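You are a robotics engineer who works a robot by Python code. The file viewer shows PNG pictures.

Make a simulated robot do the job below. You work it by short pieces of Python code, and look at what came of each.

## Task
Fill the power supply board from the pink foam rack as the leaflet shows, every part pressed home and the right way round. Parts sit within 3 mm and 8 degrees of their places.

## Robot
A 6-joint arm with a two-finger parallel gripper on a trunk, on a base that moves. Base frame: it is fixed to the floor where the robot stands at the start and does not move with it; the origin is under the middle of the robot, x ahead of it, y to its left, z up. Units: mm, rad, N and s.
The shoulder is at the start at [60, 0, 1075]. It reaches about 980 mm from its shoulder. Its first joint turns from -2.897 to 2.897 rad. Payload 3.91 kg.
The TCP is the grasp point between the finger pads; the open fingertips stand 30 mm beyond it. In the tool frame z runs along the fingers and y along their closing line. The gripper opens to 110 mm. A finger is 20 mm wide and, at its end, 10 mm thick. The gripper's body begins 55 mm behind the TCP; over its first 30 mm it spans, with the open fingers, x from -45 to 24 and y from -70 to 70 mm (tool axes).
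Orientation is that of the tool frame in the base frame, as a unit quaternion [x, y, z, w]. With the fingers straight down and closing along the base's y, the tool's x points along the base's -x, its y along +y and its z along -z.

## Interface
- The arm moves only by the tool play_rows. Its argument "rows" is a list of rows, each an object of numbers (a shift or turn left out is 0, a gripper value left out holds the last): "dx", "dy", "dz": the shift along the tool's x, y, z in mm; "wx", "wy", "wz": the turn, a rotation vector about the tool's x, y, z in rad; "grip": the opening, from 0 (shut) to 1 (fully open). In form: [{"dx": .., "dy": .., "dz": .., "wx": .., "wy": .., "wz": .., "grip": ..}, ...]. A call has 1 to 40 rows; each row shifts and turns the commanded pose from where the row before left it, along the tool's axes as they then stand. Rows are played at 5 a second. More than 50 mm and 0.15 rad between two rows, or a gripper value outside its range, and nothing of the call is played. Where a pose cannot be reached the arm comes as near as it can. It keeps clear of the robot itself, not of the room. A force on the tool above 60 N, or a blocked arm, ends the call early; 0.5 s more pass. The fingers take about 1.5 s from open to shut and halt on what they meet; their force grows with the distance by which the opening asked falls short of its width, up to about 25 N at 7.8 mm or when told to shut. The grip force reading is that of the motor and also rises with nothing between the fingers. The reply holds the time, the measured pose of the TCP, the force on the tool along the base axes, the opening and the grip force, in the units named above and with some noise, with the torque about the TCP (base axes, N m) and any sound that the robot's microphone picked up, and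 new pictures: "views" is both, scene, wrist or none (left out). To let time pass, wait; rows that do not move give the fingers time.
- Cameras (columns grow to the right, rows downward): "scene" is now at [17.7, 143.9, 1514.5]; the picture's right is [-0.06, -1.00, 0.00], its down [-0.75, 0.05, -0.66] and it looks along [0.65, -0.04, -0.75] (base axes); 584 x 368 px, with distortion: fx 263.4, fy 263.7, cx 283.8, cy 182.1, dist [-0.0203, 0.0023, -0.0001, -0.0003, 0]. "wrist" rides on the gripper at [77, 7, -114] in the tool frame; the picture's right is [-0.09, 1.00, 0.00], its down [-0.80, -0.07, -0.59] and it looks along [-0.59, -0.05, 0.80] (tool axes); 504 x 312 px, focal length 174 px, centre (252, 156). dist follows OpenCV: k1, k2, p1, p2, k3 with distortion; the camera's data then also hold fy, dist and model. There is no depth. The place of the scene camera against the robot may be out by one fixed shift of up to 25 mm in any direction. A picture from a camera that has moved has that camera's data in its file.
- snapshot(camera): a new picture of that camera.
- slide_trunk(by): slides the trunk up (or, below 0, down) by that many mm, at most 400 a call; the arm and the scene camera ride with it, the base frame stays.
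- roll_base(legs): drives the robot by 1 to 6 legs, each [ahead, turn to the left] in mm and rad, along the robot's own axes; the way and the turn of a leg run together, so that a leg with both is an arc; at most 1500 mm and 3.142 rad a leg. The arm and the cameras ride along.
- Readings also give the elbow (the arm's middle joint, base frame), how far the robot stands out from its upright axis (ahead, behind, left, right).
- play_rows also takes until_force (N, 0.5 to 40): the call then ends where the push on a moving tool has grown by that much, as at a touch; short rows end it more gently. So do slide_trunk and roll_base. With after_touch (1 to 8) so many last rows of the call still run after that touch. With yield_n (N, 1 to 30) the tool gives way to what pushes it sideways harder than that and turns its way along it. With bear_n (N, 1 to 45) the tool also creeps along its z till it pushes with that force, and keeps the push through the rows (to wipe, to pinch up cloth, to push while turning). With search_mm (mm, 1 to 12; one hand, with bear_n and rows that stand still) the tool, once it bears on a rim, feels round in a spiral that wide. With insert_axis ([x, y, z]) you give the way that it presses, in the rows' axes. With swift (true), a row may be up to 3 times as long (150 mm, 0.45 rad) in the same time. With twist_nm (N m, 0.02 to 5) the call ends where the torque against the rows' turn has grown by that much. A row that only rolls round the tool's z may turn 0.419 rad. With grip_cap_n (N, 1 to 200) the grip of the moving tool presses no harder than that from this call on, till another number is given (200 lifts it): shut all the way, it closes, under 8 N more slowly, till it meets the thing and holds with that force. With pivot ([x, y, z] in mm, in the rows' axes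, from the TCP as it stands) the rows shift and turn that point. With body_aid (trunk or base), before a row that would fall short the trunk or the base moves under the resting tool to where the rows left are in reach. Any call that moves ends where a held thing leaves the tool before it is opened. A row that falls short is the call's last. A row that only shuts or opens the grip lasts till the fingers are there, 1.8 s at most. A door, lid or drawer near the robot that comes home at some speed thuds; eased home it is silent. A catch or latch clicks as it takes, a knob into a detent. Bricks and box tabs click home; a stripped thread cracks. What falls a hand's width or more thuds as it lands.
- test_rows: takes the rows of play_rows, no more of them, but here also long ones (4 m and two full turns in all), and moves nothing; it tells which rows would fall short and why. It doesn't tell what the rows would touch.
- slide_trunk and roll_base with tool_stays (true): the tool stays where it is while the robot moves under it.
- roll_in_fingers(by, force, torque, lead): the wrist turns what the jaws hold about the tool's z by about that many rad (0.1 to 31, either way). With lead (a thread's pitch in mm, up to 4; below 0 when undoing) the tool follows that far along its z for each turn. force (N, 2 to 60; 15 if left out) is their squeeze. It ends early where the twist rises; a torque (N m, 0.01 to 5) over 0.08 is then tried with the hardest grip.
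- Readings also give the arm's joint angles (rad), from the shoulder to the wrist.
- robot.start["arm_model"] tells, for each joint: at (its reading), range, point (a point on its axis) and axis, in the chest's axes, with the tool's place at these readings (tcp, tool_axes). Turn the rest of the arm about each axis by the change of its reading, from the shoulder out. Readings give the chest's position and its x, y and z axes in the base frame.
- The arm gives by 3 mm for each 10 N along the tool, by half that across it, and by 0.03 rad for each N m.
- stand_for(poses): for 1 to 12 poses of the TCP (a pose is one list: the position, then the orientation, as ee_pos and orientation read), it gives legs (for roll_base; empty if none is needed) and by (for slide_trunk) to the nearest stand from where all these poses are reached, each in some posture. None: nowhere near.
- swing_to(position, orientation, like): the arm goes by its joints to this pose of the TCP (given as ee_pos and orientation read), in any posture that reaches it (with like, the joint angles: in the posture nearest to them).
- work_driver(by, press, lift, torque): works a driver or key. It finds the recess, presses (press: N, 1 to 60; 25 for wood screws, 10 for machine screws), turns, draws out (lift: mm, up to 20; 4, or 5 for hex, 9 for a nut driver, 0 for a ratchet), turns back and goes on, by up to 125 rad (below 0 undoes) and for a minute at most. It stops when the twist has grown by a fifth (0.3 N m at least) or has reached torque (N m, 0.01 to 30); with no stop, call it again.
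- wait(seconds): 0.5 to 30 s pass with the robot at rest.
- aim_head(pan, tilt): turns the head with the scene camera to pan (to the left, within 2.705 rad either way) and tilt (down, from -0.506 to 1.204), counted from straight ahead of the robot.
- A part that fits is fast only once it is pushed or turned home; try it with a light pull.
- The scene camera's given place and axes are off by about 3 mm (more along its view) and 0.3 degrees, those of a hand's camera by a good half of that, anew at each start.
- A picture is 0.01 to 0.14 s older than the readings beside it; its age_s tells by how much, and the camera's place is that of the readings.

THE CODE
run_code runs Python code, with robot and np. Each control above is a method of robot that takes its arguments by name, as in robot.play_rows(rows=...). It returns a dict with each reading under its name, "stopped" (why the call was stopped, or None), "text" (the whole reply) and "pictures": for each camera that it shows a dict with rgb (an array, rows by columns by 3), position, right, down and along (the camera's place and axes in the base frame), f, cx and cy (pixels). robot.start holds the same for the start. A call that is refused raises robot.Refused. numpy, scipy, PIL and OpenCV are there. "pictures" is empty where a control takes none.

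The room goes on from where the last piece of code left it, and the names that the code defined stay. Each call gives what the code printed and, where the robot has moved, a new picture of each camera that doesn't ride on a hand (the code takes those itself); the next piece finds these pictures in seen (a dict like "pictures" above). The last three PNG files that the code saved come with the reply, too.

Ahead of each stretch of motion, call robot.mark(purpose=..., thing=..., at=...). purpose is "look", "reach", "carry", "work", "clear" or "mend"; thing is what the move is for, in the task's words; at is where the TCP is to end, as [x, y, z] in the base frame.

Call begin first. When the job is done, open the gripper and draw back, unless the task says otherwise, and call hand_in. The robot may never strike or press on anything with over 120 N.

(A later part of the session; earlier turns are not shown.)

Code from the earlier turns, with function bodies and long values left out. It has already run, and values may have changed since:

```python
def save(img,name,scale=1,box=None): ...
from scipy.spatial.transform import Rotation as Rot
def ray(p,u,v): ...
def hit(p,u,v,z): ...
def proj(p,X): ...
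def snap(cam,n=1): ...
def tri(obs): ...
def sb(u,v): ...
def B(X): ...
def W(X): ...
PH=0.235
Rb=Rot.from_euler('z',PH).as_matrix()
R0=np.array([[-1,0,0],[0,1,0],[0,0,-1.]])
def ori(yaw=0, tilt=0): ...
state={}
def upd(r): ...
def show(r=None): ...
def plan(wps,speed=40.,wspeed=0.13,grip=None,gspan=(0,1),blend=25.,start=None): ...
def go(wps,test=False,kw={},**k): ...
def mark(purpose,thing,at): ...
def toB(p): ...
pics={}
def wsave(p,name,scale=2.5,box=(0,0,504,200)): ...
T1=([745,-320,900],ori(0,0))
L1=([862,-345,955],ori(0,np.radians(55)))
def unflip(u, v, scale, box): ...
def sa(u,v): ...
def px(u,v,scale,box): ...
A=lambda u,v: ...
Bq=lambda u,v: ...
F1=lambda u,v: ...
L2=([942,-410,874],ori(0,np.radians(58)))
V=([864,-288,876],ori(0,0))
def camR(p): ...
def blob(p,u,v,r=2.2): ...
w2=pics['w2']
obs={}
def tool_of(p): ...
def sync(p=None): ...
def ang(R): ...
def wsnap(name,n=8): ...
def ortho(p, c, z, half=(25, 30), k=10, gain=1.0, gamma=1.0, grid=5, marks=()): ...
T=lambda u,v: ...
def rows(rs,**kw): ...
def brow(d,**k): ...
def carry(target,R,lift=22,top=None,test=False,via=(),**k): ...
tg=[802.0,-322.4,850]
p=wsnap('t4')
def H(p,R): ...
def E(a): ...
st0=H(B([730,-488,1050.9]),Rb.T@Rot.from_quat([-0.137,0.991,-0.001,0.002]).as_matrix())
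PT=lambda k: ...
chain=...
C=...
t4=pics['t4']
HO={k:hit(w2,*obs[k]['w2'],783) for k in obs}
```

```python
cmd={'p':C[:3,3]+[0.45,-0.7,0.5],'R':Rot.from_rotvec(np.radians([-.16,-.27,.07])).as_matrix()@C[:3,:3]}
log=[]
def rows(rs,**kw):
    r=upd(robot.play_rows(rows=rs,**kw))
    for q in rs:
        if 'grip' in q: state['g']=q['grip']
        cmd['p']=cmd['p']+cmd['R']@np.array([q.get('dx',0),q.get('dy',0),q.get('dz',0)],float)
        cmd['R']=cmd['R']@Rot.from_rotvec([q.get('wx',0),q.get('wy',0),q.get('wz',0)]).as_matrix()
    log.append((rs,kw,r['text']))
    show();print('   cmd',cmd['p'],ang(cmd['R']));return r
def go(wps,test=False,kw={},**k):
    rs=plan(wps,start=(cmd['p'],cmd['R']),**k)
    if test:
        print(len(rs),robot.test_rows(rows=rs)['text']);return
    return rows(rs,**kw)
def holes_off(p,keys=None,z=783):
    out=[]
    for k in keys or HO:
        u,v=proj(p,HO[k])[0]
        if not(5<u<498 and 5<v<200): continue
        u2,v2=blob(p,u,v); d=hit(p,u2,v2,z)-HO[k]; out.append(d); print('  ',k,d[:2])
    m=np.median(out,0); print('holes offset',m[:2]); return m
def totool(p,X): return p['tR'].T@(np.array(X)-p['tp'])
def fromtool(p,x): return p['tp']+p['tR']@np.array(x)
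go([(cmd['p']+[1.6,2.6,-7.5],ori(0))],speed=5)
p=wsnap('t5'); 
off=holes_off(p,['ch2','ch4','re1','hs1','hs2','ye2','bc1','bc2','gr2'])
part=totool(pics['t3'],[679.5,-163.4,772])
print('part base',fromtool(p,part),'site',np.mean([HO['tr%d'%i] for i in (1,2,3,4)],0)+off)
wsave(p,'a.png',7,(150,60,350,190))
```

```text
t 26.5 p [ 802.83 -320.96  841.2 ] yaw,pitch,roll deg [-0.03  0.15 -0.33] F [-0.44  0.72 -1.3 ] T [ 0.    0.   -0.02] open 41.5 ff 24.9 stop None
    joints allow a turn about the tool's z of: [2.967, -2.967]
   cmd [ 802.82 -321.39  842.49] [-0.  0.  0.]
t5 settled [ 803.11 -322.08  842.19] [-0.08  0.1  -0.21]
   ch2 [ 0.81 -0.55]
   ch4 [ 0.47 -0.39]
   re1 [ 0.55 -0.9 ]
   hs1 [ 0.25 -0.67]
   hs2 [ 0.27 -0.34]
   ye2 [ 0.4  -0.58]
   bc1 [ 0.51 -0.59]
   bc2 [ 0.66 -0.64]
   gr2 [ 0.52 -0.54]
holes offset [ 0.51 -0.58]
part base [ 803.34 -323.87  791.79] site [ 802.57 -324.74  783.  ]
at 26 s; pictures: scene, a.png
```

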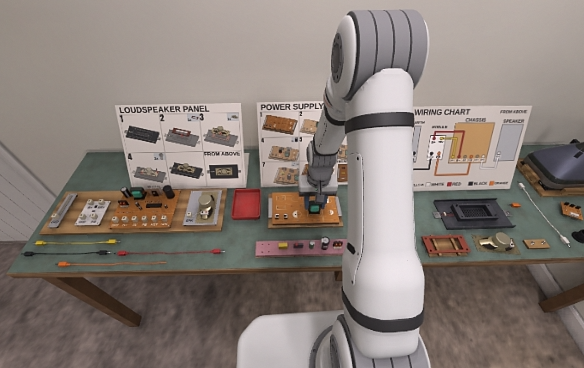

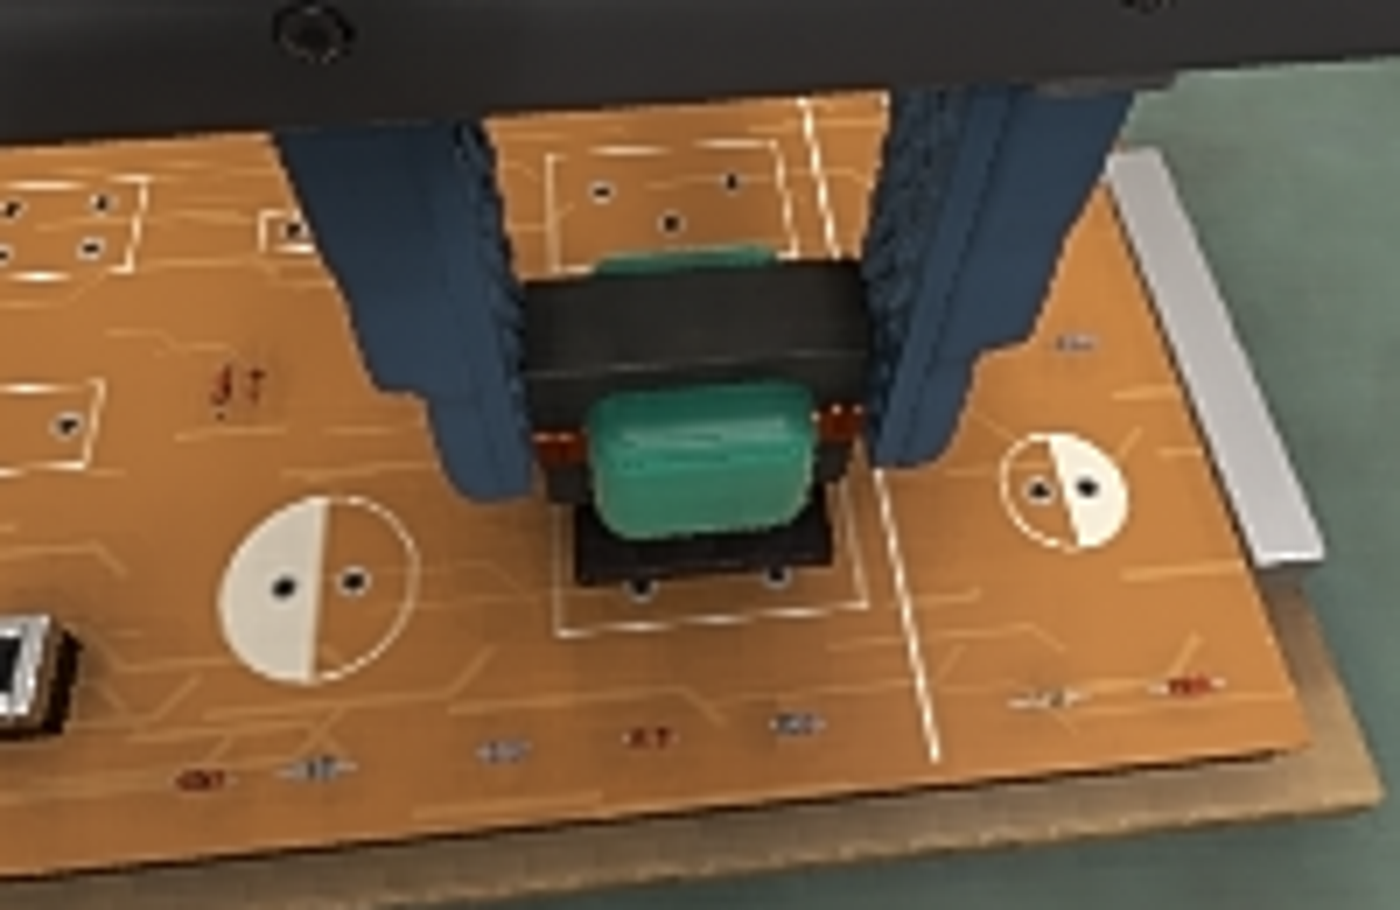

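```python
t5=pics['t5'];U=lambda u,v:unflip(u,v,7,(150,60,350,190))
print(hit(t5,*U(578,586),791.8),hit(t5,*U(832,566),791.8),hit(t5,*U(641,587),783),hit(t5,*U(776,575),783))
def crow(d,**k):
    e=cmd['R'].T@np.array(d,float); return dict(dx=float(e[0]),dy=float(e[1]),dz=float(e[2]),**k)
mark('work','transformer',[802.3,-322.9,833.4])
r=rows([crow([-.6,-.7,-1])]+[crow([0,0,-1.5])]*7,until_force=6)
p=wsnap('t6'); wsave(p,'a.png',7,(150,60,350,190))
```

```text
[ 787.75 -306.19  791.8 ] [ 787.46 -341.58  791.8 ] [ 790.09 -314.86  783.  ] [ 790.13 -334.65  783.  ]
t 28.3 p [ 802.52 -320.98  835.9 ] yaw,pitch,roll deg [-0.03  0.31 -0.66] F [-0.33 -3.11 -1.7 ] T [-0.17  0.02 -0.05] open 41.5 ff 25.5 stop stopped in row 7: the force on the tool changed by as much as was asked; the commanded pose now lies on the row's line, as far along as the tool got
    joints allow a turn about the tool's z of: [2.967, -2.967]
    stopped in row 7: the force on the tool changed by as much as was asked; the commanded pose now lies on the row's line, as far along as the tool got
   cmd [ 802.22 -322.09  830.99] [-0.  0.  0.]
t6 settled [ 801.94 -322.85  836.67] [-0.06  0.24 -0.67]
at 28 s; pictures: scene, a.png
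```

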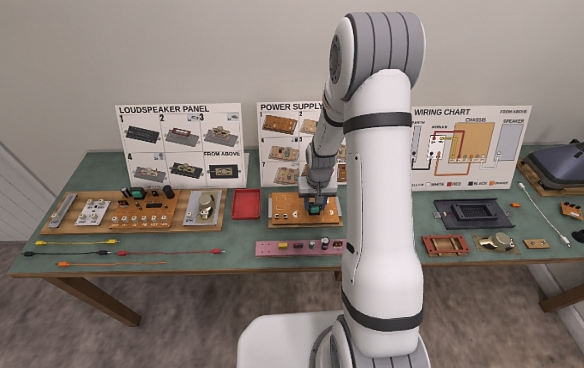

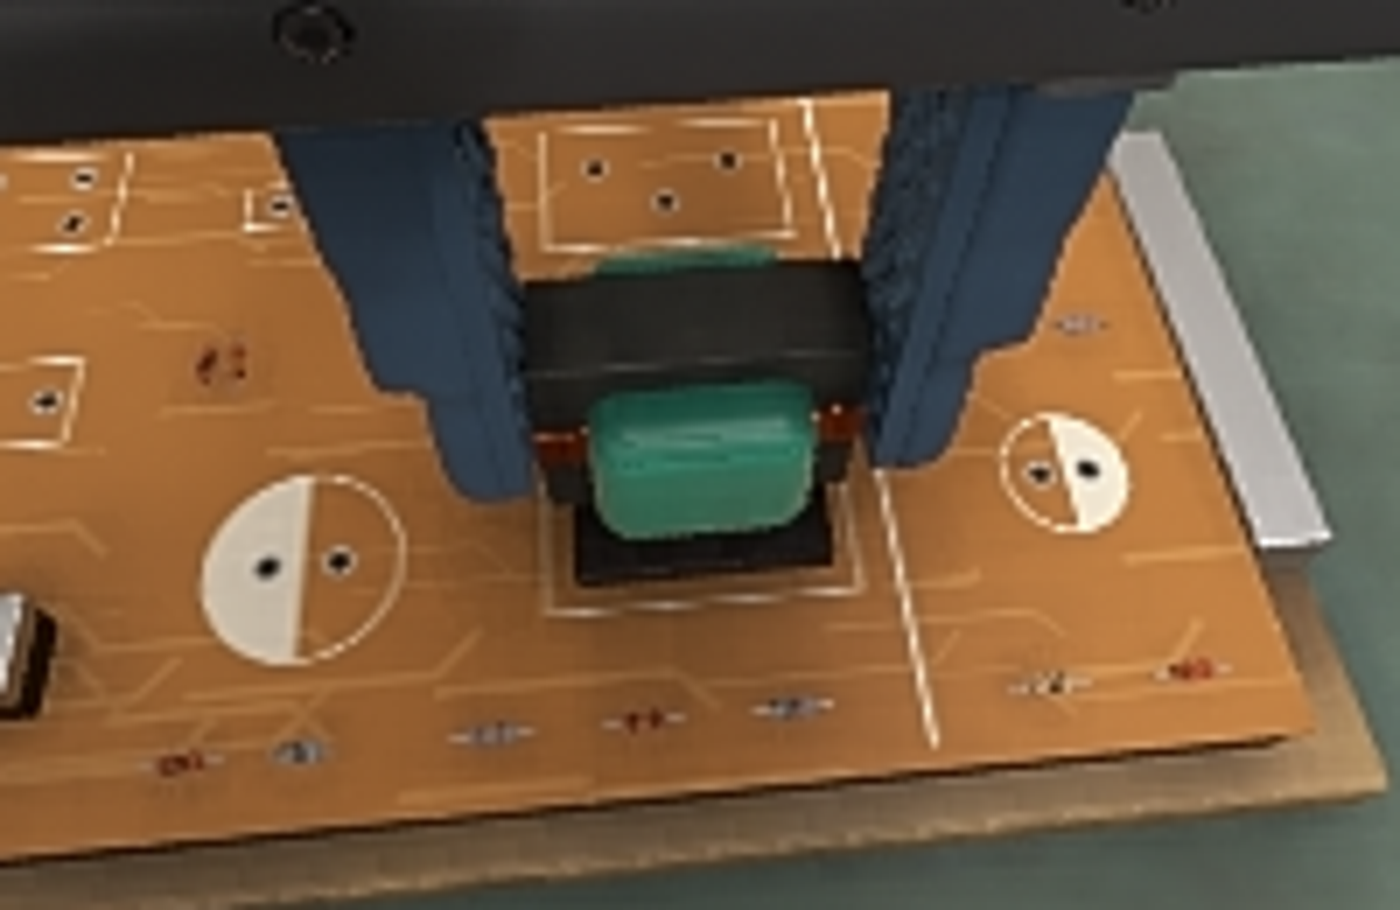

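```python
cmd['p'][2]=836.3
r=rows([crow([0,-.7,0])]+[dict(dz=0.)]*7,bear_n=20)
p=wsnap('t7'); wsave(p,'a.png',7,(150,60,350,190))
```

```text
t 30.1 p [ 801.18 -322.72  831.  ] yaw,pitch,roll deg [-0.14 -0.23 -0.03] F [-3.67 -3.75 18.8 ] T [ 0.01 -0.02  0.01] open 41.5 ff 24.7 stop None
    mean force: [-2.39, -4.61, 15.19]
    joints allow a turn about the tool's z of: [2.967, -2.967]
    heard: snap
   cmd [ 802.22 -322.79  836.3 ] [-0.  0.  0.]
t7 settled [ 802.04 -322.1   831.83] [-0.08 -0.25  0.03]
at 30 s; pictures: scene, a.png
```

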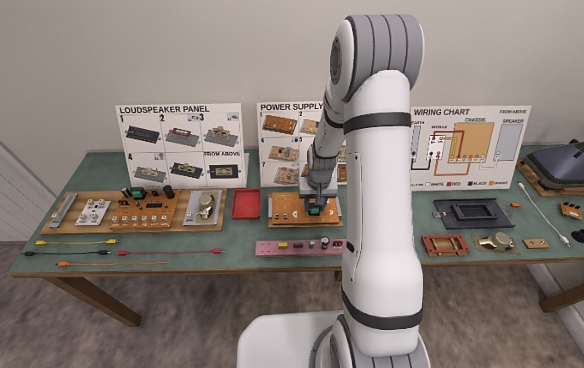

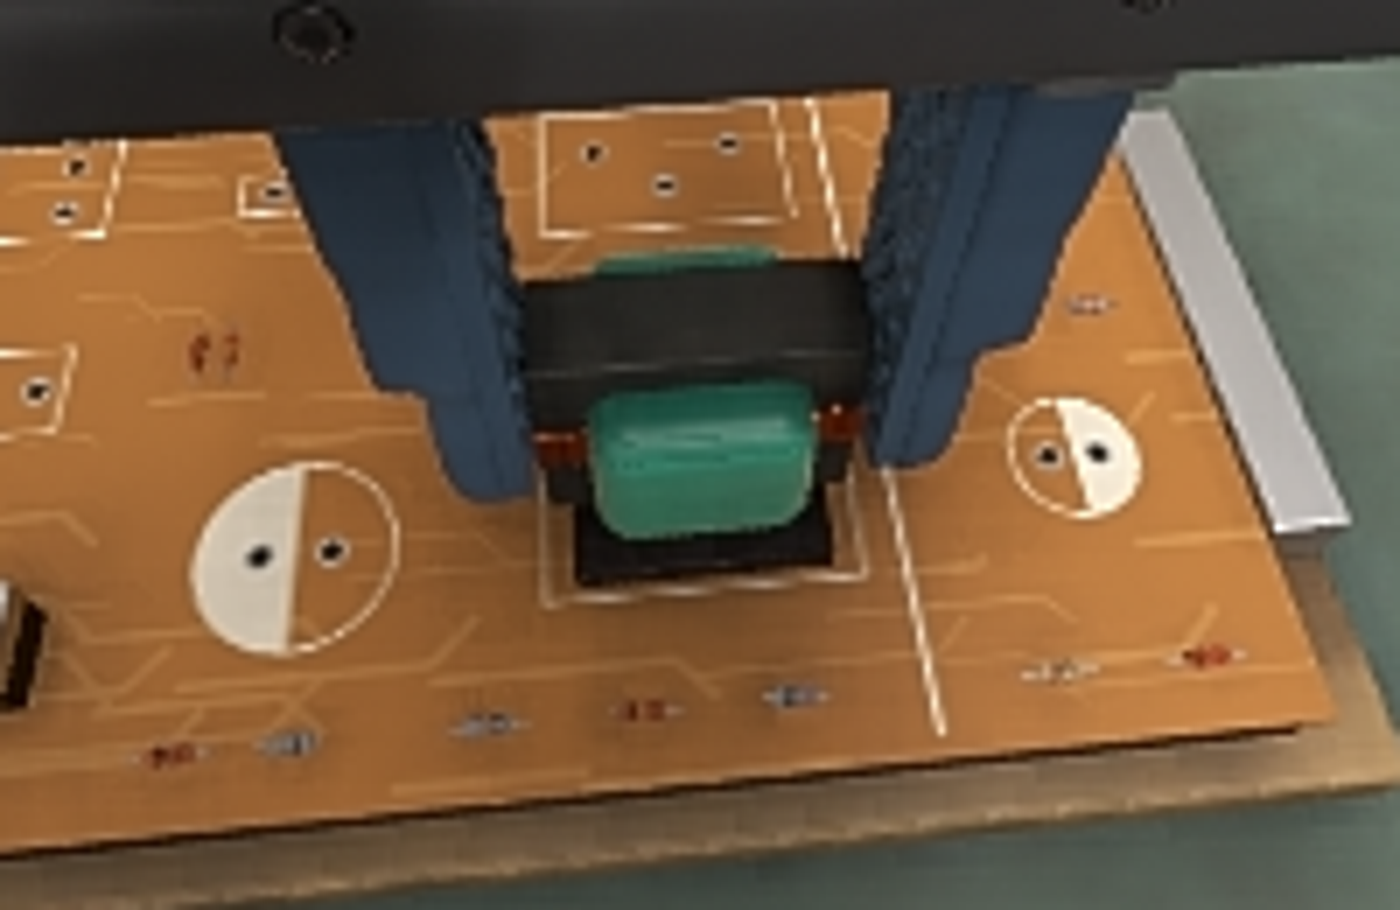

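```python
cmd['p'][2]=831.4-18.8*.3
r=rows([crow([0,0,3]),crow([0,0,2.3]),crow([0,0,1.2]),dict(dz=0.),dict(dz=0.)])
p=wsnap('t8')
print(holes_off(p,['ch2','ch4','re1','hs1','hs2','ye2','bc1','bc2','gr2']))
```

```text
t 31.1 p [ 801.2  -322.62  831.1 ] yaw,pitch,roll deg [ 0.09 -0.1  -0.13] F [-1.08 -3.65  2.8 ] T [-0.02 -0.08  0.03] open 41.5 ff 24.8 stop None
    mean force: [-0.08, -3.49, 3.17]
    joints allow a turn about the tool's z of: [2.967, -2.967]
   cmd [ 802.22 -322.79  832.26] [-0.  0.  0.]
t8 settled [ 803.32 -322.54  832.21] [-0.1  -0.21 -0.22]
   ch2 [1.91 0.03]
   ch4 [ 1.48 -0.03]
   re1 [ 1.43 -0.23]
   hs1 [ 1.88 -0.15]
   hs2 [ 1.7  -0.04]
   ye2 [ 1.6  -0.25]
   bc1 [ 1.76 -0.15]
   bc2 [ 1.79 -0.11]
   gr2 [ 1.88 -0.07]
holes offset [ 1.76 -0.11]
[ 1.76 -0.11  0.  ]
at 31 s; pictures: scene
```

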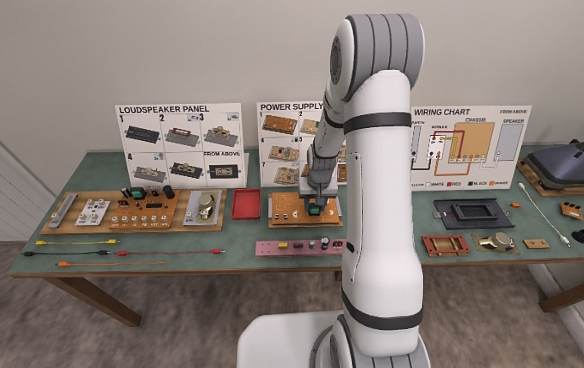

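```python
r=rows([crow([0,-.8,1.5]),crow([0,0,1.2]),dict(dz=0.),dict(dz=0.)])
p=wsnap('t9')
```

```text
t 32.0 p [ 801.49 -322.69  831.2 ] yaw,pitch,roll deg [-0.02  0.23  0.03] F [ 0.16  1.09 -5.4 ] T [-0.01  0.08  0.01] open 41.5 ff 24.7 stop None
    mean force: [-1.66, -0.63, -3.57]
    joints allow a turn about the tool's z of: [2.967, -2.967]
   cmd [ 802.22 -323.59  834.96] [-0.  0.  0.]
t9 settled [ 802.82 -322.83  831.41] [-0.07  0.22 -0.03]
at 32 s; pictures: scene
```

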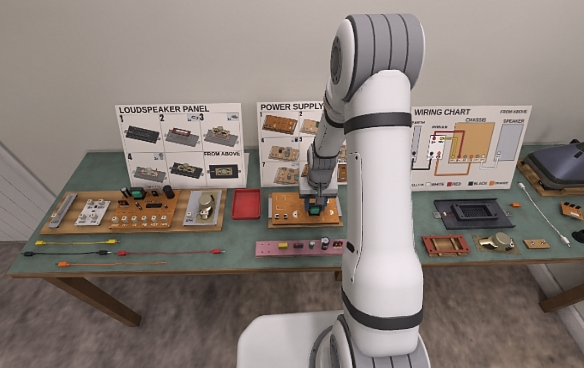

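```python
cmd['p'][2]=833.0
save(np.vstack([ortho(pics[k],(680,-245),791.5,half=(15,50),k=12,gamma=.7) for k in ('w1','t1','t2')]),'a.png')
save(np.vstack([ortho(pics[k],(680,-410),800,half=(30,150),k=5,gamma=.7,grid=10) for k in ('w1','w0')]),'b.png')
save(pics['w1']['rgb'][::-1,::-1].copy(),'c.png',6,(230,225,470,312))
```

```text
at 32 s; pictures: a.png, b.png, c.png
```

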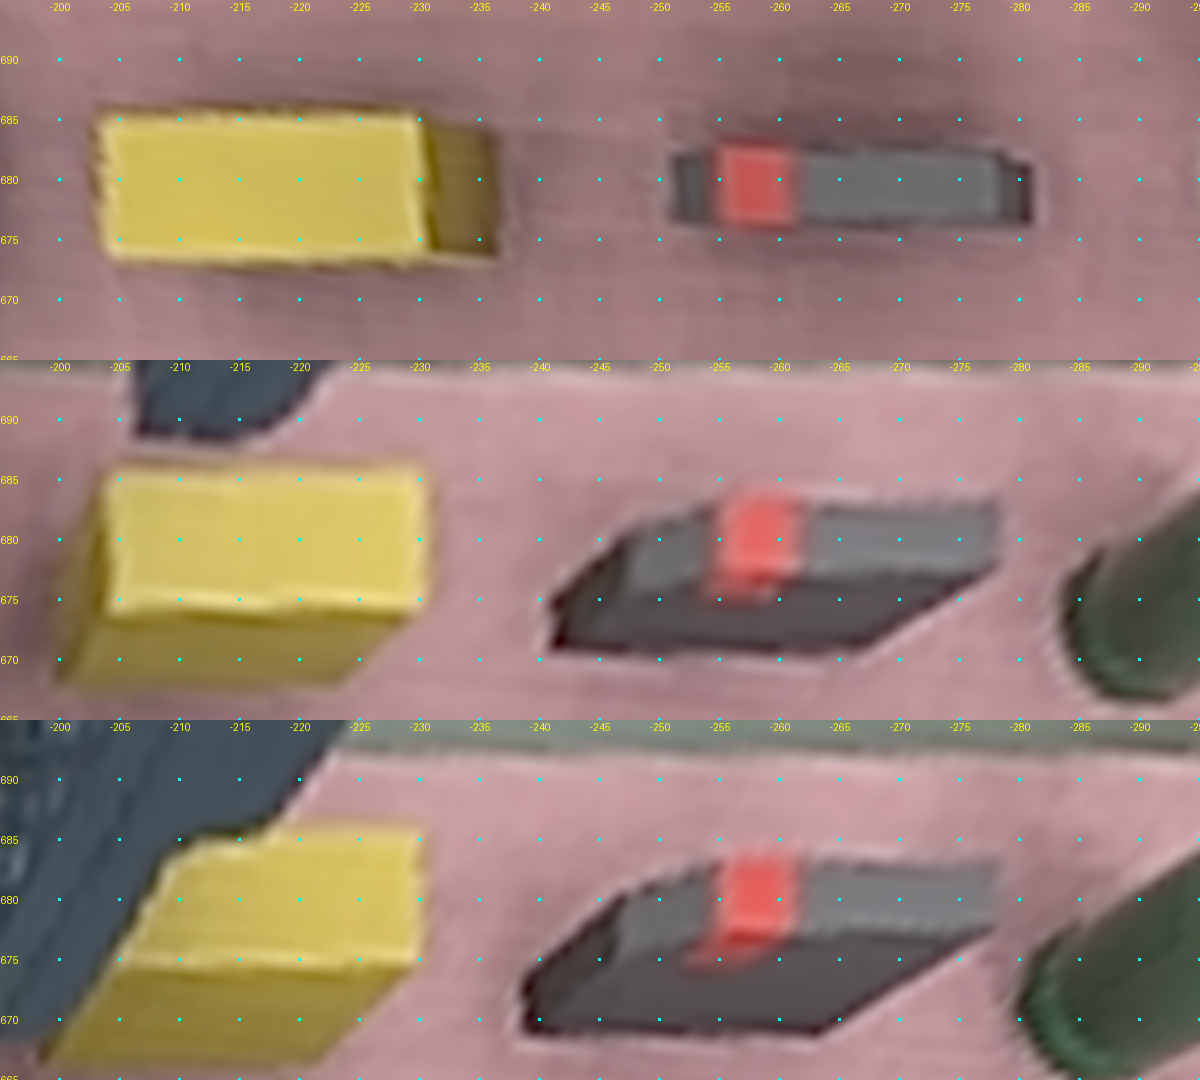

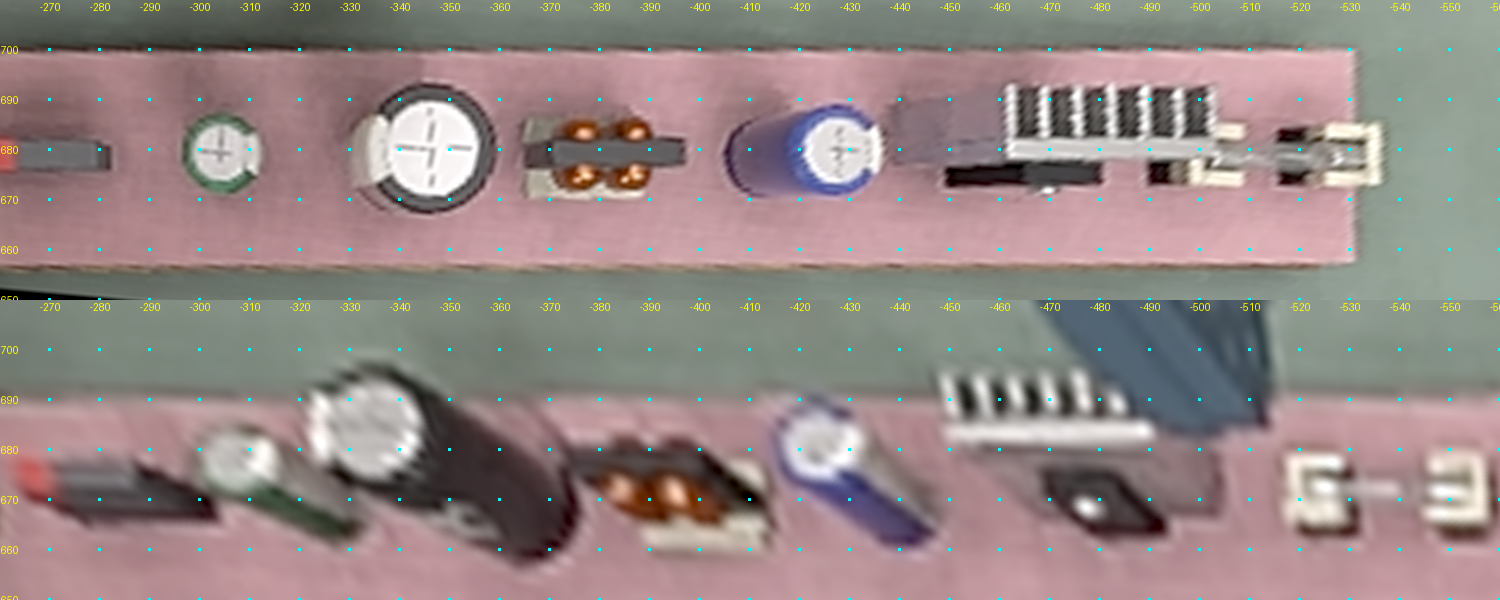

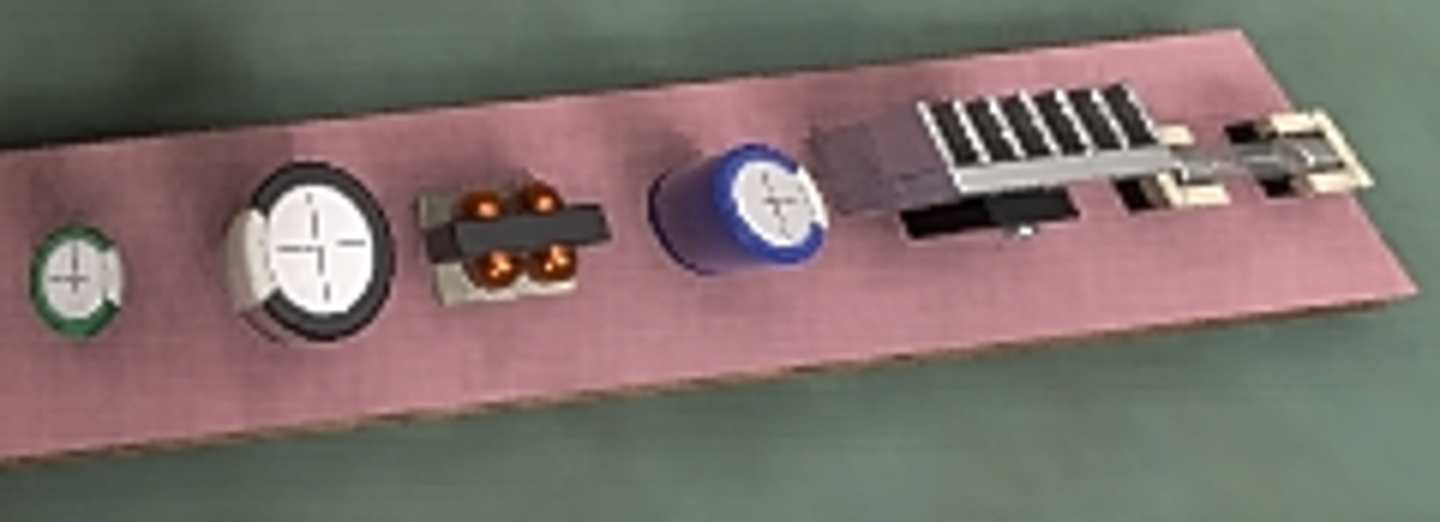

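```python
def leave(opening,top,wps,grip=None,gspan=(0.35,1),**k):
    rs=[dict(grip=opening/110.)]
    p,R=cmd['p'],cmd['R']
    state['g']=opening/110.
    rs+=plan([([p[0],p[1],top],R)]+wps,start=(p,R),grip=grip,gspan=gspan,**k)
    print(len(rs),'rows')
    return rows(rs)
Y=lambda d:ori(np.radians(d))
mark('clear','transformer',[802,-323,875])
rows([dict(grip=0.475)])
mark('reach','rectifier',[679,-264.5,808])
p_=cmd['p']
go([([p_[0],p_[1],876],Y(0)),([679,-264.5,866],Y(85)),([679,-264.5,832],Y(90))],grip=0.2,gspan=(0.3,1),blend=14,speed=36,wspeed=.14)
p=wsnap('r1'); wsave(p,'a.png',7,(150,30,350,160))
save(ortho(p,(680,-265),791.5,half=(20,35),k=14,gamma=.7),'b.png')
```

```text
t 33.2 p [ 801.71 -322.64  831.1 ] yaw,pitch,roll deg [-0.02  0.23  0.03] F [ 0.29 -0.07  0.2 ] T [ 0.02 -0.    0.02] open 52.3 ff 0.0 stop None
    mean force: [-0.42, -0.19, -0.43]
    joints allow a turn about the tool's z of: [2.967, -2.967]
   cmd [ 802.22 -323.59  833.  ] [-0.  0.  0.]
t 36.7 p [ 677.41 -262.86  833.4 ] yaw,pitch,roll deg [89.93  0.07  0.09] F [-0.7  -0.76 -0.3 ] T [-0.03  0.02 -0.01] open 22.3 ff 0.0 stop None
    joints allow a turn about the tool's z of: [4.363, -1.745]
   cmd [ 679.  -264.5  832. ] [90.  0.  0.]
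r1 settled [ 678.68 -261.8   833.05] [90.03  0.18  0.11]
at 37 s; pictures: scene, a.png, b.png
```

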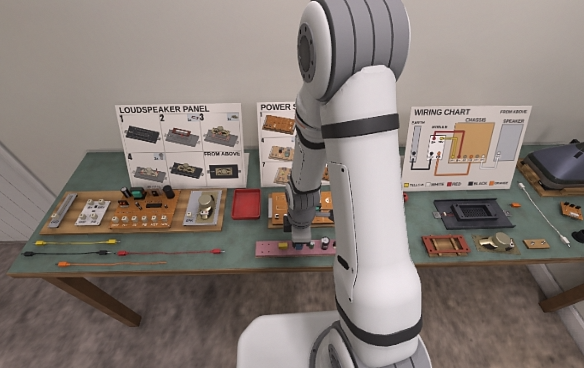

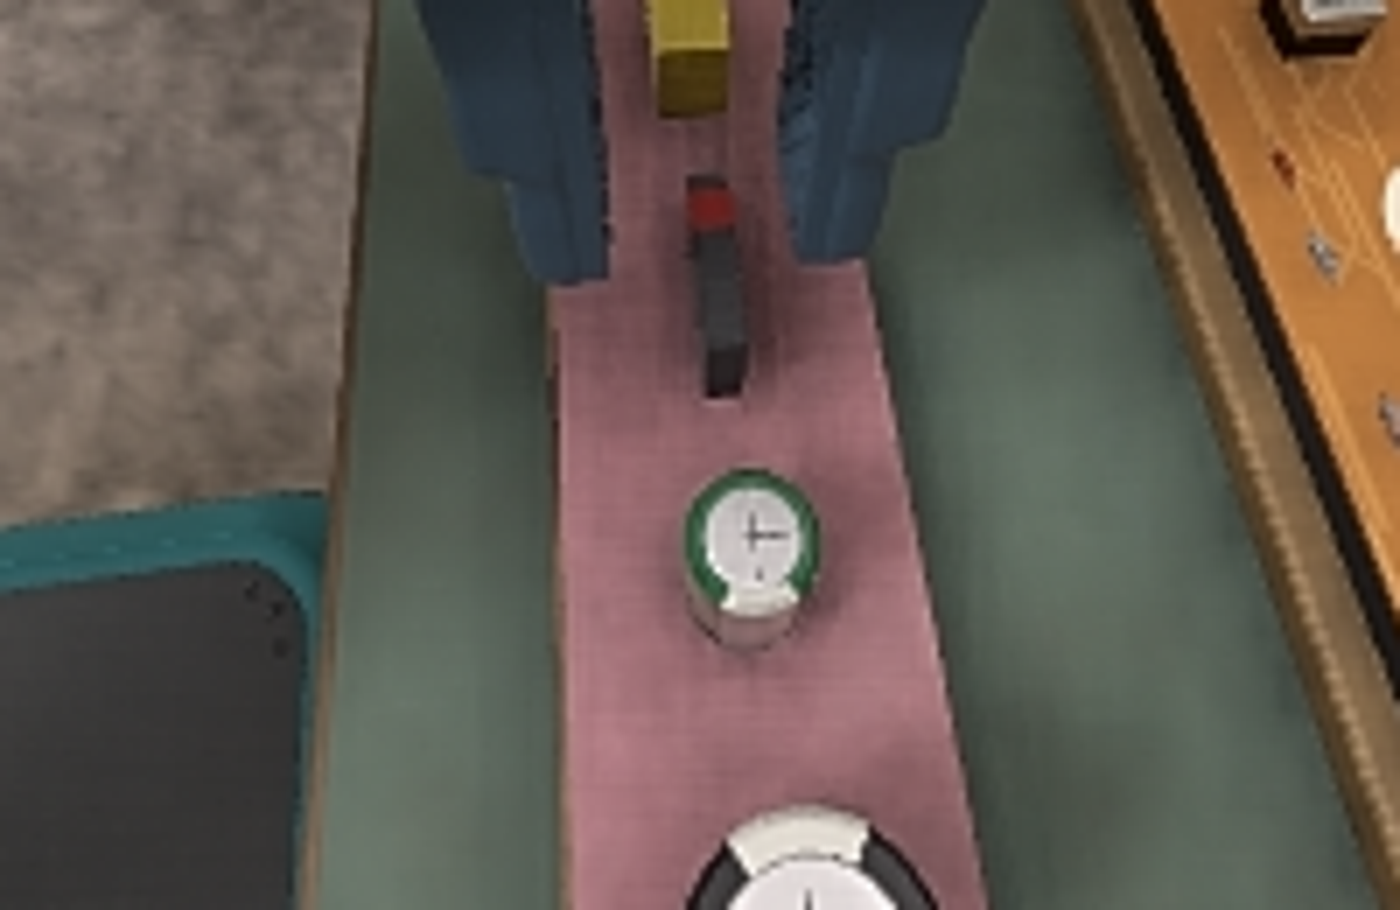

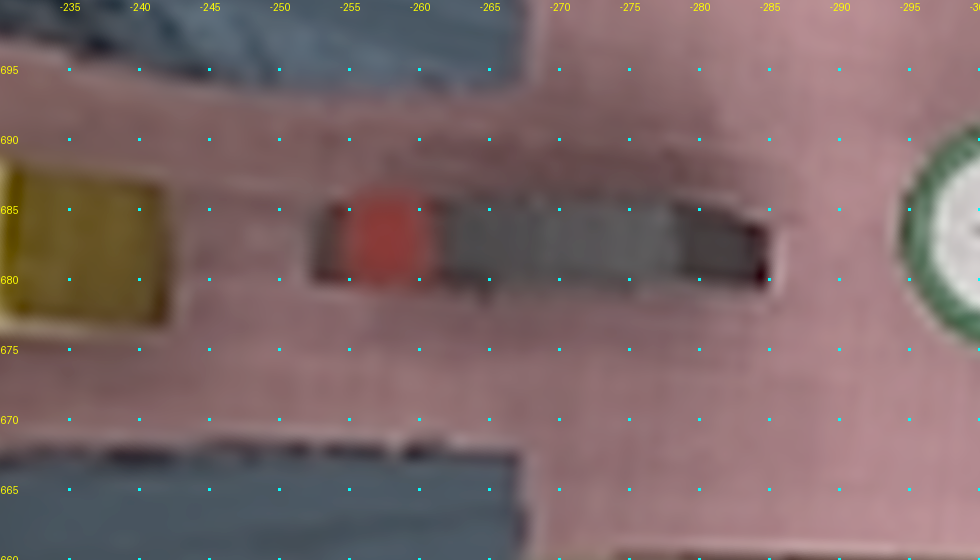

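```python
EC=np.array([1.5,-1.45,0])
for k,p in pics.items():
    if 'tp' in p: p['position']=p['position']-p['tR']@EC
HO={k:hit(w2,*obs[k]['w2'],783) for k in obs}
def wsnap(name,n=8):
    robot.snapshot(camera='wrist')
    p=toB(snap('wrist',n)); sync(p); p['tp']=state['p'].copy(); p['tR']=state['R'].copy(); p['open']=state['r']['opening']
    p['position']=p['position']-p['tR']@EC; pics[name]=p
    print(name,'settled',state['p'],ang(state['R'])); return p
SITE={k:np.mean([HO[j] for j in HO if j[:2]==k],0) for k in ('ch','re','hs','bl','ye','tr','bc','gr')}
print(SITE)
mark('reach','rectifier',[681.1,-262.8,808])
go([([681.4,-264.2,824],Y(90)),([681.4,-264.2,807.5],Y(90))],speed=12,blend=5)
p=wsnap('r2'); wsave(p,'a.png',7,(150,60,350,190))
save(ortho(p,(680,-265),791.5,half=(20,35),k=14,gamma=.7),'b.png')
```

```text
{'ch': array([ 864.9 , -213.63,  783.  ]), 're': array([ 860.98, -266.22,  783.  ]), 'hs': array([ 862.23, -322.7 ,  783.  ]), 'bl': array([ 850.22, -378.27,  783.  ]), 'ye': array([ 825.34, -213.5 ,  783.  ]), 'tr': array([ 803.57, -322.71,  783.  ]), 'bc': array([ 795.58, -266.15,  783.  ]), 'gr': array([ 800.69, -378.19,  783.  ])}
t 37.9 p [ 680.1  -262.37  807.6 ] yaw,pitch,roll deg [89.77  0.23  0.11] F [0.35 1.05 0.4 ] T [ 0.01 -0.    0.06] open 22.3 ff 0.0 stop None
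    joints allow a turn about the tool's z of: [4.363, -1.745]
   cmd [ 681.4 -264.2  807.5] [90.  0.  0.]
r2 settled [ 681.05 -261.81  807.68] [89.89  0.    0.16]
at 38 s; pictures: scene, a.png, b.png
```

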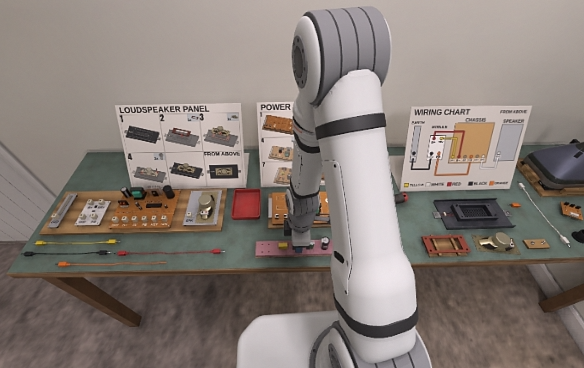

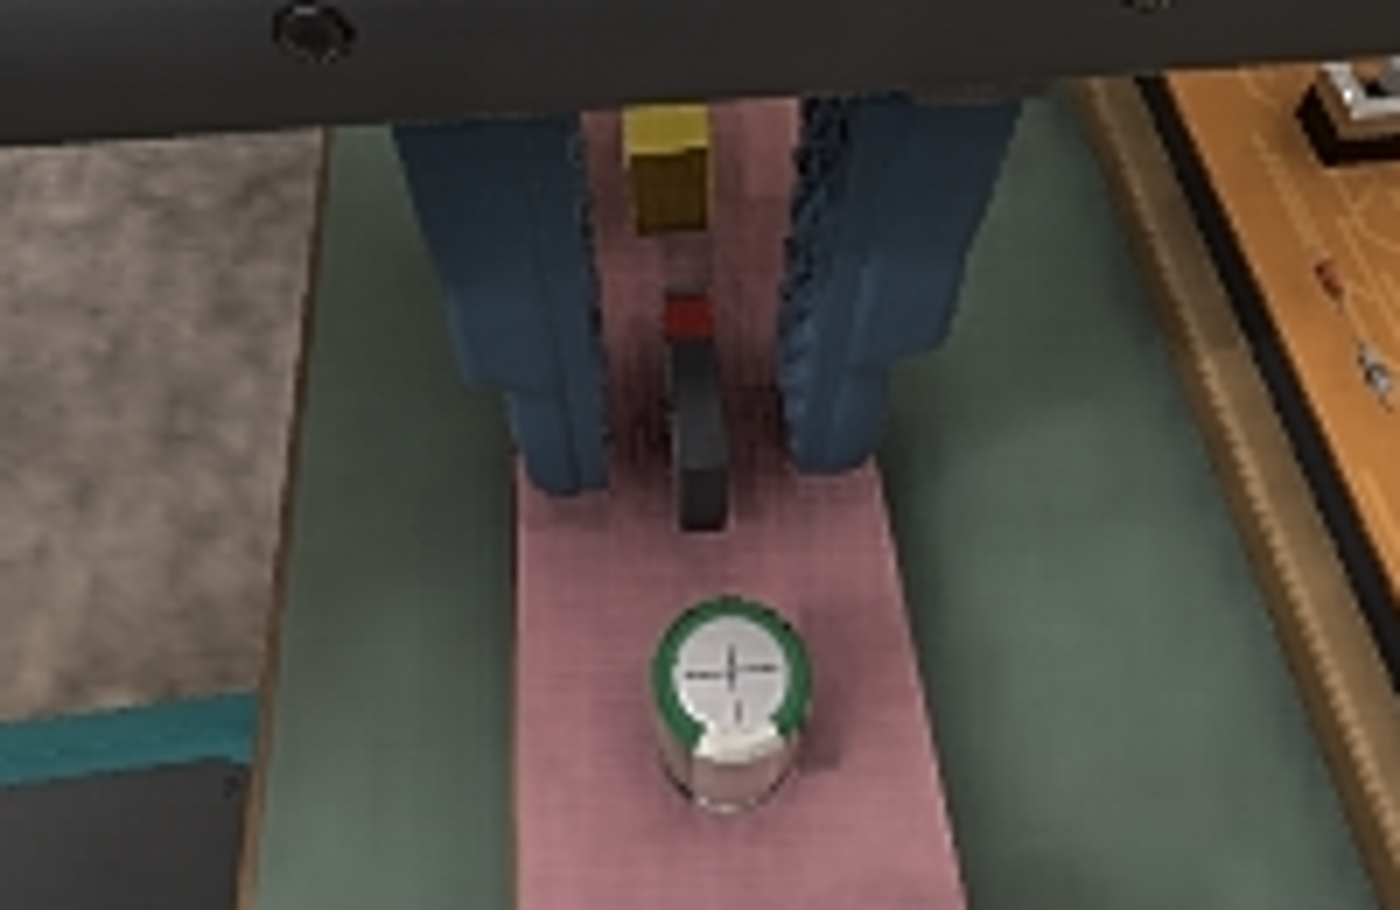

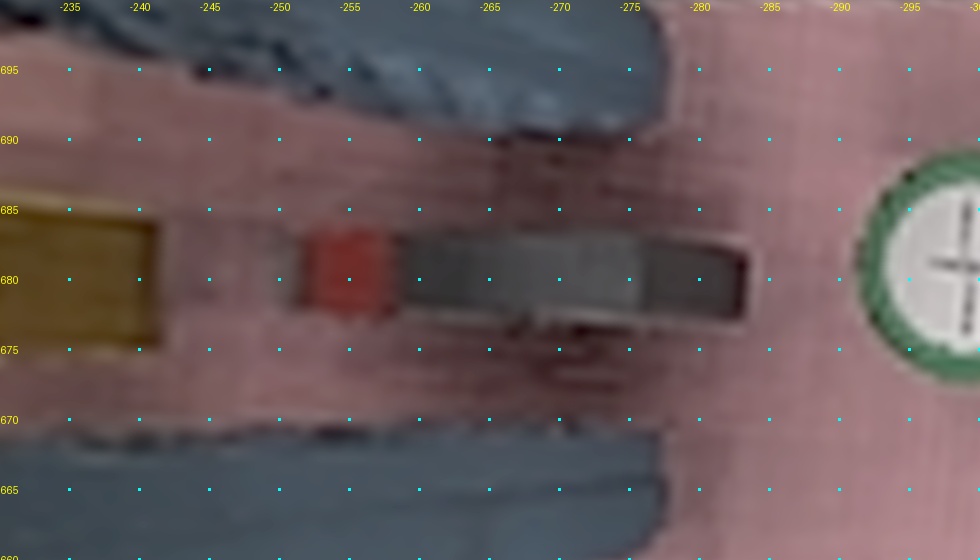

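```python
def carry(target,yaw,top,lift=12,via=(),speed=34,wspeed=.14,blend=14,test=False):
    p,Rr=cmd['p'].copy(),cmd['R'].copy()
    y0=ang(Rr)[0]; tg=np.array(target,float)
    first=[crow([0,0,d]) for d in (2.5,4,5.5)]
    q=p+[0,0,12]
    pts=[np.array([p[0],p[1],top])]+[np.array(v,float) for v in via]+[np.array([tg[0],tg[1],top])]
    d=np.r_[0,np.cumsum([np.linalg.norm(pts[i+1]-pts[i]) for i in range(len(pts)-1)])]
    w=[]
    for f in sorted(set(list(d/d[-1])+[.5])):
        w.append((np.array([np.interp(f*d[-1],d,np.array(pts)[:,k]) for k in range(3)]),Y(y0+(yaw-y0)*f)))
    w.append((tg,Y(yaw)))
    rs=first+plan(w,start=(q,Rr),speed=speed,wspeed=wspeed,blend=blend)
    if test: print(len(rs),robot.test_rows(rows=rs)['text']);return
    return rows(rs)
rows([dict(grip=0.0)])
p=wsnap('r3'); save(ortho(p,(680,-265),791.5,half=(20,35),k=14,gamma=.6),'b.png')
carry([861,-266.2,830],-90,852,test=True)
mark('carry','rectifier',[861,-266.2,817])
carry([861,-266.2,830],-90,852)
p=wsnap('r4'); wsave(p,'a.png',7,(150,60,350,190))
```

```text
t 38.9 p [ 680.22 -262.29  807.9 ] yaw,pitch,roll deg [89.77  0.23  0.11] F [-0.2   0.46  0.  ] T [ 0.    0.02 -0.01] open 5.1 ff 25.1 stop None
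    mean force: [0.06, 0.08, -0.01]
    joints allow a turn about the tool's z of: [4.363, -1.745]
   cmd [ 681.4 -264.2  807.5] [90.  0.  0.]
r3 settled [ 681.2  -261.64  807.88] [89.9   0.    0.15]
30 every row is in reach
t 45.3 p [ 862.51 -263.68  830.3 ] yaw,pitch,roll deg [-89.82  -0.16  -0.02] F [-0.25  0.26 -0.4 ] T [ 0.01 -0.01 -0.05] open 5.1 ff 25.0 stop None
    joints allow a turn about the tool's z of: [1.222, -4.712]
   cmd [ 861.  -266.2  830. ] [-90.   0.   0.]
r4 settled [ 861.96 -265.41  829.91] [-89.82  -0.15  -0.09]
at 45 s; pictures: scene, b.png, a.png
```

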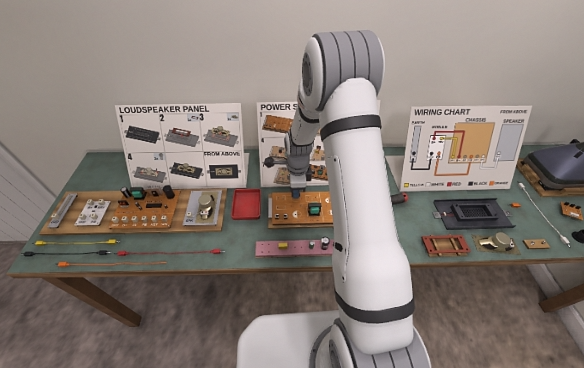

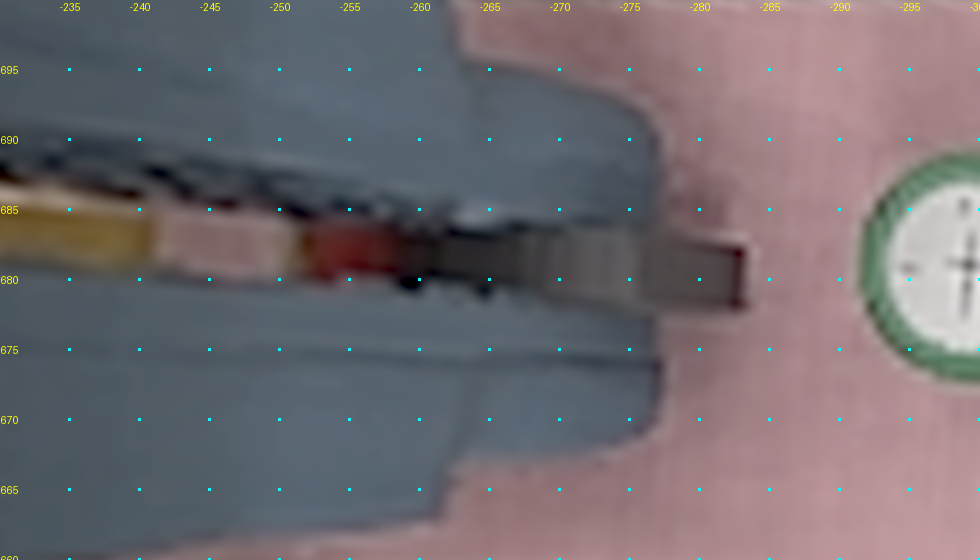

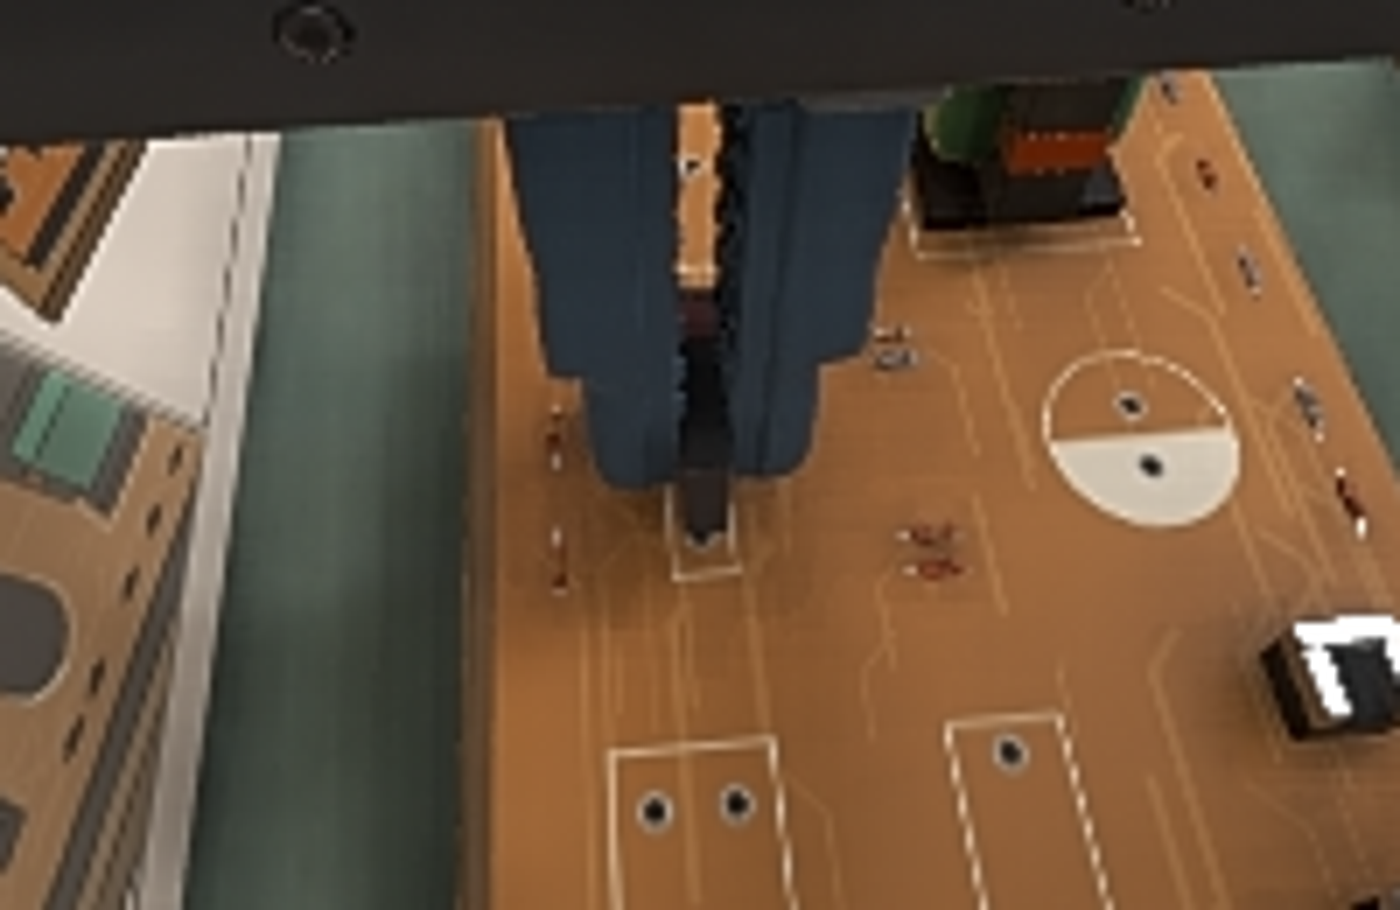

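```python
from scipy.optimize import least_squares
def refit(p,keys,verbose=True):
    # shift/turn the camera (and the tool with it) so that the holes fall on their mapped places
    ks=[];uv=[]
    for k in keys:
        u,v=proj(p,HO[k])[0]
        if not(4<u<499 and 4<v<200): continue
        ks.append(k);uv.append(blob(p,u,v,2.6))
    uv=np.array(uv);X=np.array([HO[k] for k in ks])
    def mk(x):
        Rd=Rot.from_rotvec(np.radians(x[3:])).as_matrix();q=dict(p)
        for a in('right','down','along'): q[a]=Rd@p[a]
        q['position']=p['tp']+x[:3]+Rd@(p['position']-p['tp']);q['tp']=p['tp']+x[:3];q['tR']=Rd@p['tR'];return q
    f=lambda x:np.r_[((proj(mk(x),X)-uv)/.25).ravel(),x[:3]/[1.5,1.5,.8],x[3:]/.2]
    sol=least_squares(f,np.zeros(6),loss='soft_l1');q=mk(sol.x)
    if verbose: print('refit',sol.x,'res',dict(zip(ks,np.round(np.linalg.norm(proj(q,X)-uv,axis=1),2).tolist())))
    return q
q=refit(pics['r4'],['ch1','ch2','ch3','ch4','ye1','ye2','bc1','bc2'])
part=totool(pics['r3'],[681.0,-262.1,773.5]); print('part in tool',part)
print('part',fromtool(q,part),'site',SITE['re'],'tool',q['tp'])
print('near end bottom',hit(q,*U(706,530),fromtool(q,part)[2]),'hole',hit(q,*U(701,535),783),HO['re1'])
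```

```text
refit [-0.91 -0.01  0.05 -0.    0.    0.01] res {'ch1': 0.13, 'ch2': 0.3, 'ch3': 0.15, 'ch4': 0.13, 'ye1': 0.24, 'ye2': 0.07, 'bc1': 0.09, 'bc2': 0.1}
part in tool [ 0.45  0.11 34.38]
part [ 861.1  -265.06  795.59] site [ 860.98 -266.22  783.  ] tool [ 861.05 -265.42  829.97]
near end bottom [ 860.96 -251.59  795.59] hole [ 860.99 -256.21  783.  ] [ 860.97 -256.18  783.  ]
at 45 s; pictures: none, as the robot has not moved
```

```python
def lower(corr,dist,F=5):
    z0=cmd['p'][2];m0=state['r']['ee_pos'][2]
    rs=[crow([corr[0]*.6,corr[1]*.6,-2]),crow([corr[0]*.4,corr[1]*.4,-2.5])]
    n=int(np.ceil((dist-4.5)/1.6)); rs+=[crow([0,0,-(dist-4.5)/n])]*n
    r=rows(rs,until_force=F)
    if r['stopped']: cmd['p'][2]=r['ee_pos'][2]
    return r
mark('work','rectifier',[861,-266.2,817])
lower([-.1,-.9],14.5)
p=wsnap('r5'); wsave(p,'a.png',7,(150,60,350,190))
q=refit(p,['ch1','ch2','ch3','ch4','ye1','ye2','bc1','bc2']);print('part',fromtool(q,part))
```

```text
t 47.5 p [ 862.22 -266.18  819.9 ] yaw,pitch,roll deg [-89.82   0.     0.  ] F [ 0.12  0.49 -2.2 ] T [ 0.03 -0.03 -0.06] open 5.1 ff 25.4 stop stopped in row 9: the force on the tool changed by as much as was asked; the commanded pose now lies on the row's line, as far along as the tool got
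    joints allow a turn about the tool's z of: [1.222, -4.712]
    stopped in row 9: the force on the tool changed by as much as was asked; the commanded pose now lies on the row's line, as far along as the tool got
   cmd [ 860.9 -267.1  815.5] [-90.   0.   0.]
r5 settled [ 861.08 -265.65  821.3 ] [-89.71  -0.06  -0.15]
refit [-0.16 -0.72  0.63 -0.02  0.02 -0.1 ] res {'ch1': 0.22, 'ch2': 0.18, 'ch3': 0.23, 'ch4': 0.14, 'ye1': 0.35, 'ye2': 0.11, 'bc1': 0.07, 'bc2': 0.12}
part [ 860.93 -265.97  787.55]
at 48 s; pictures: scene, a.png
```

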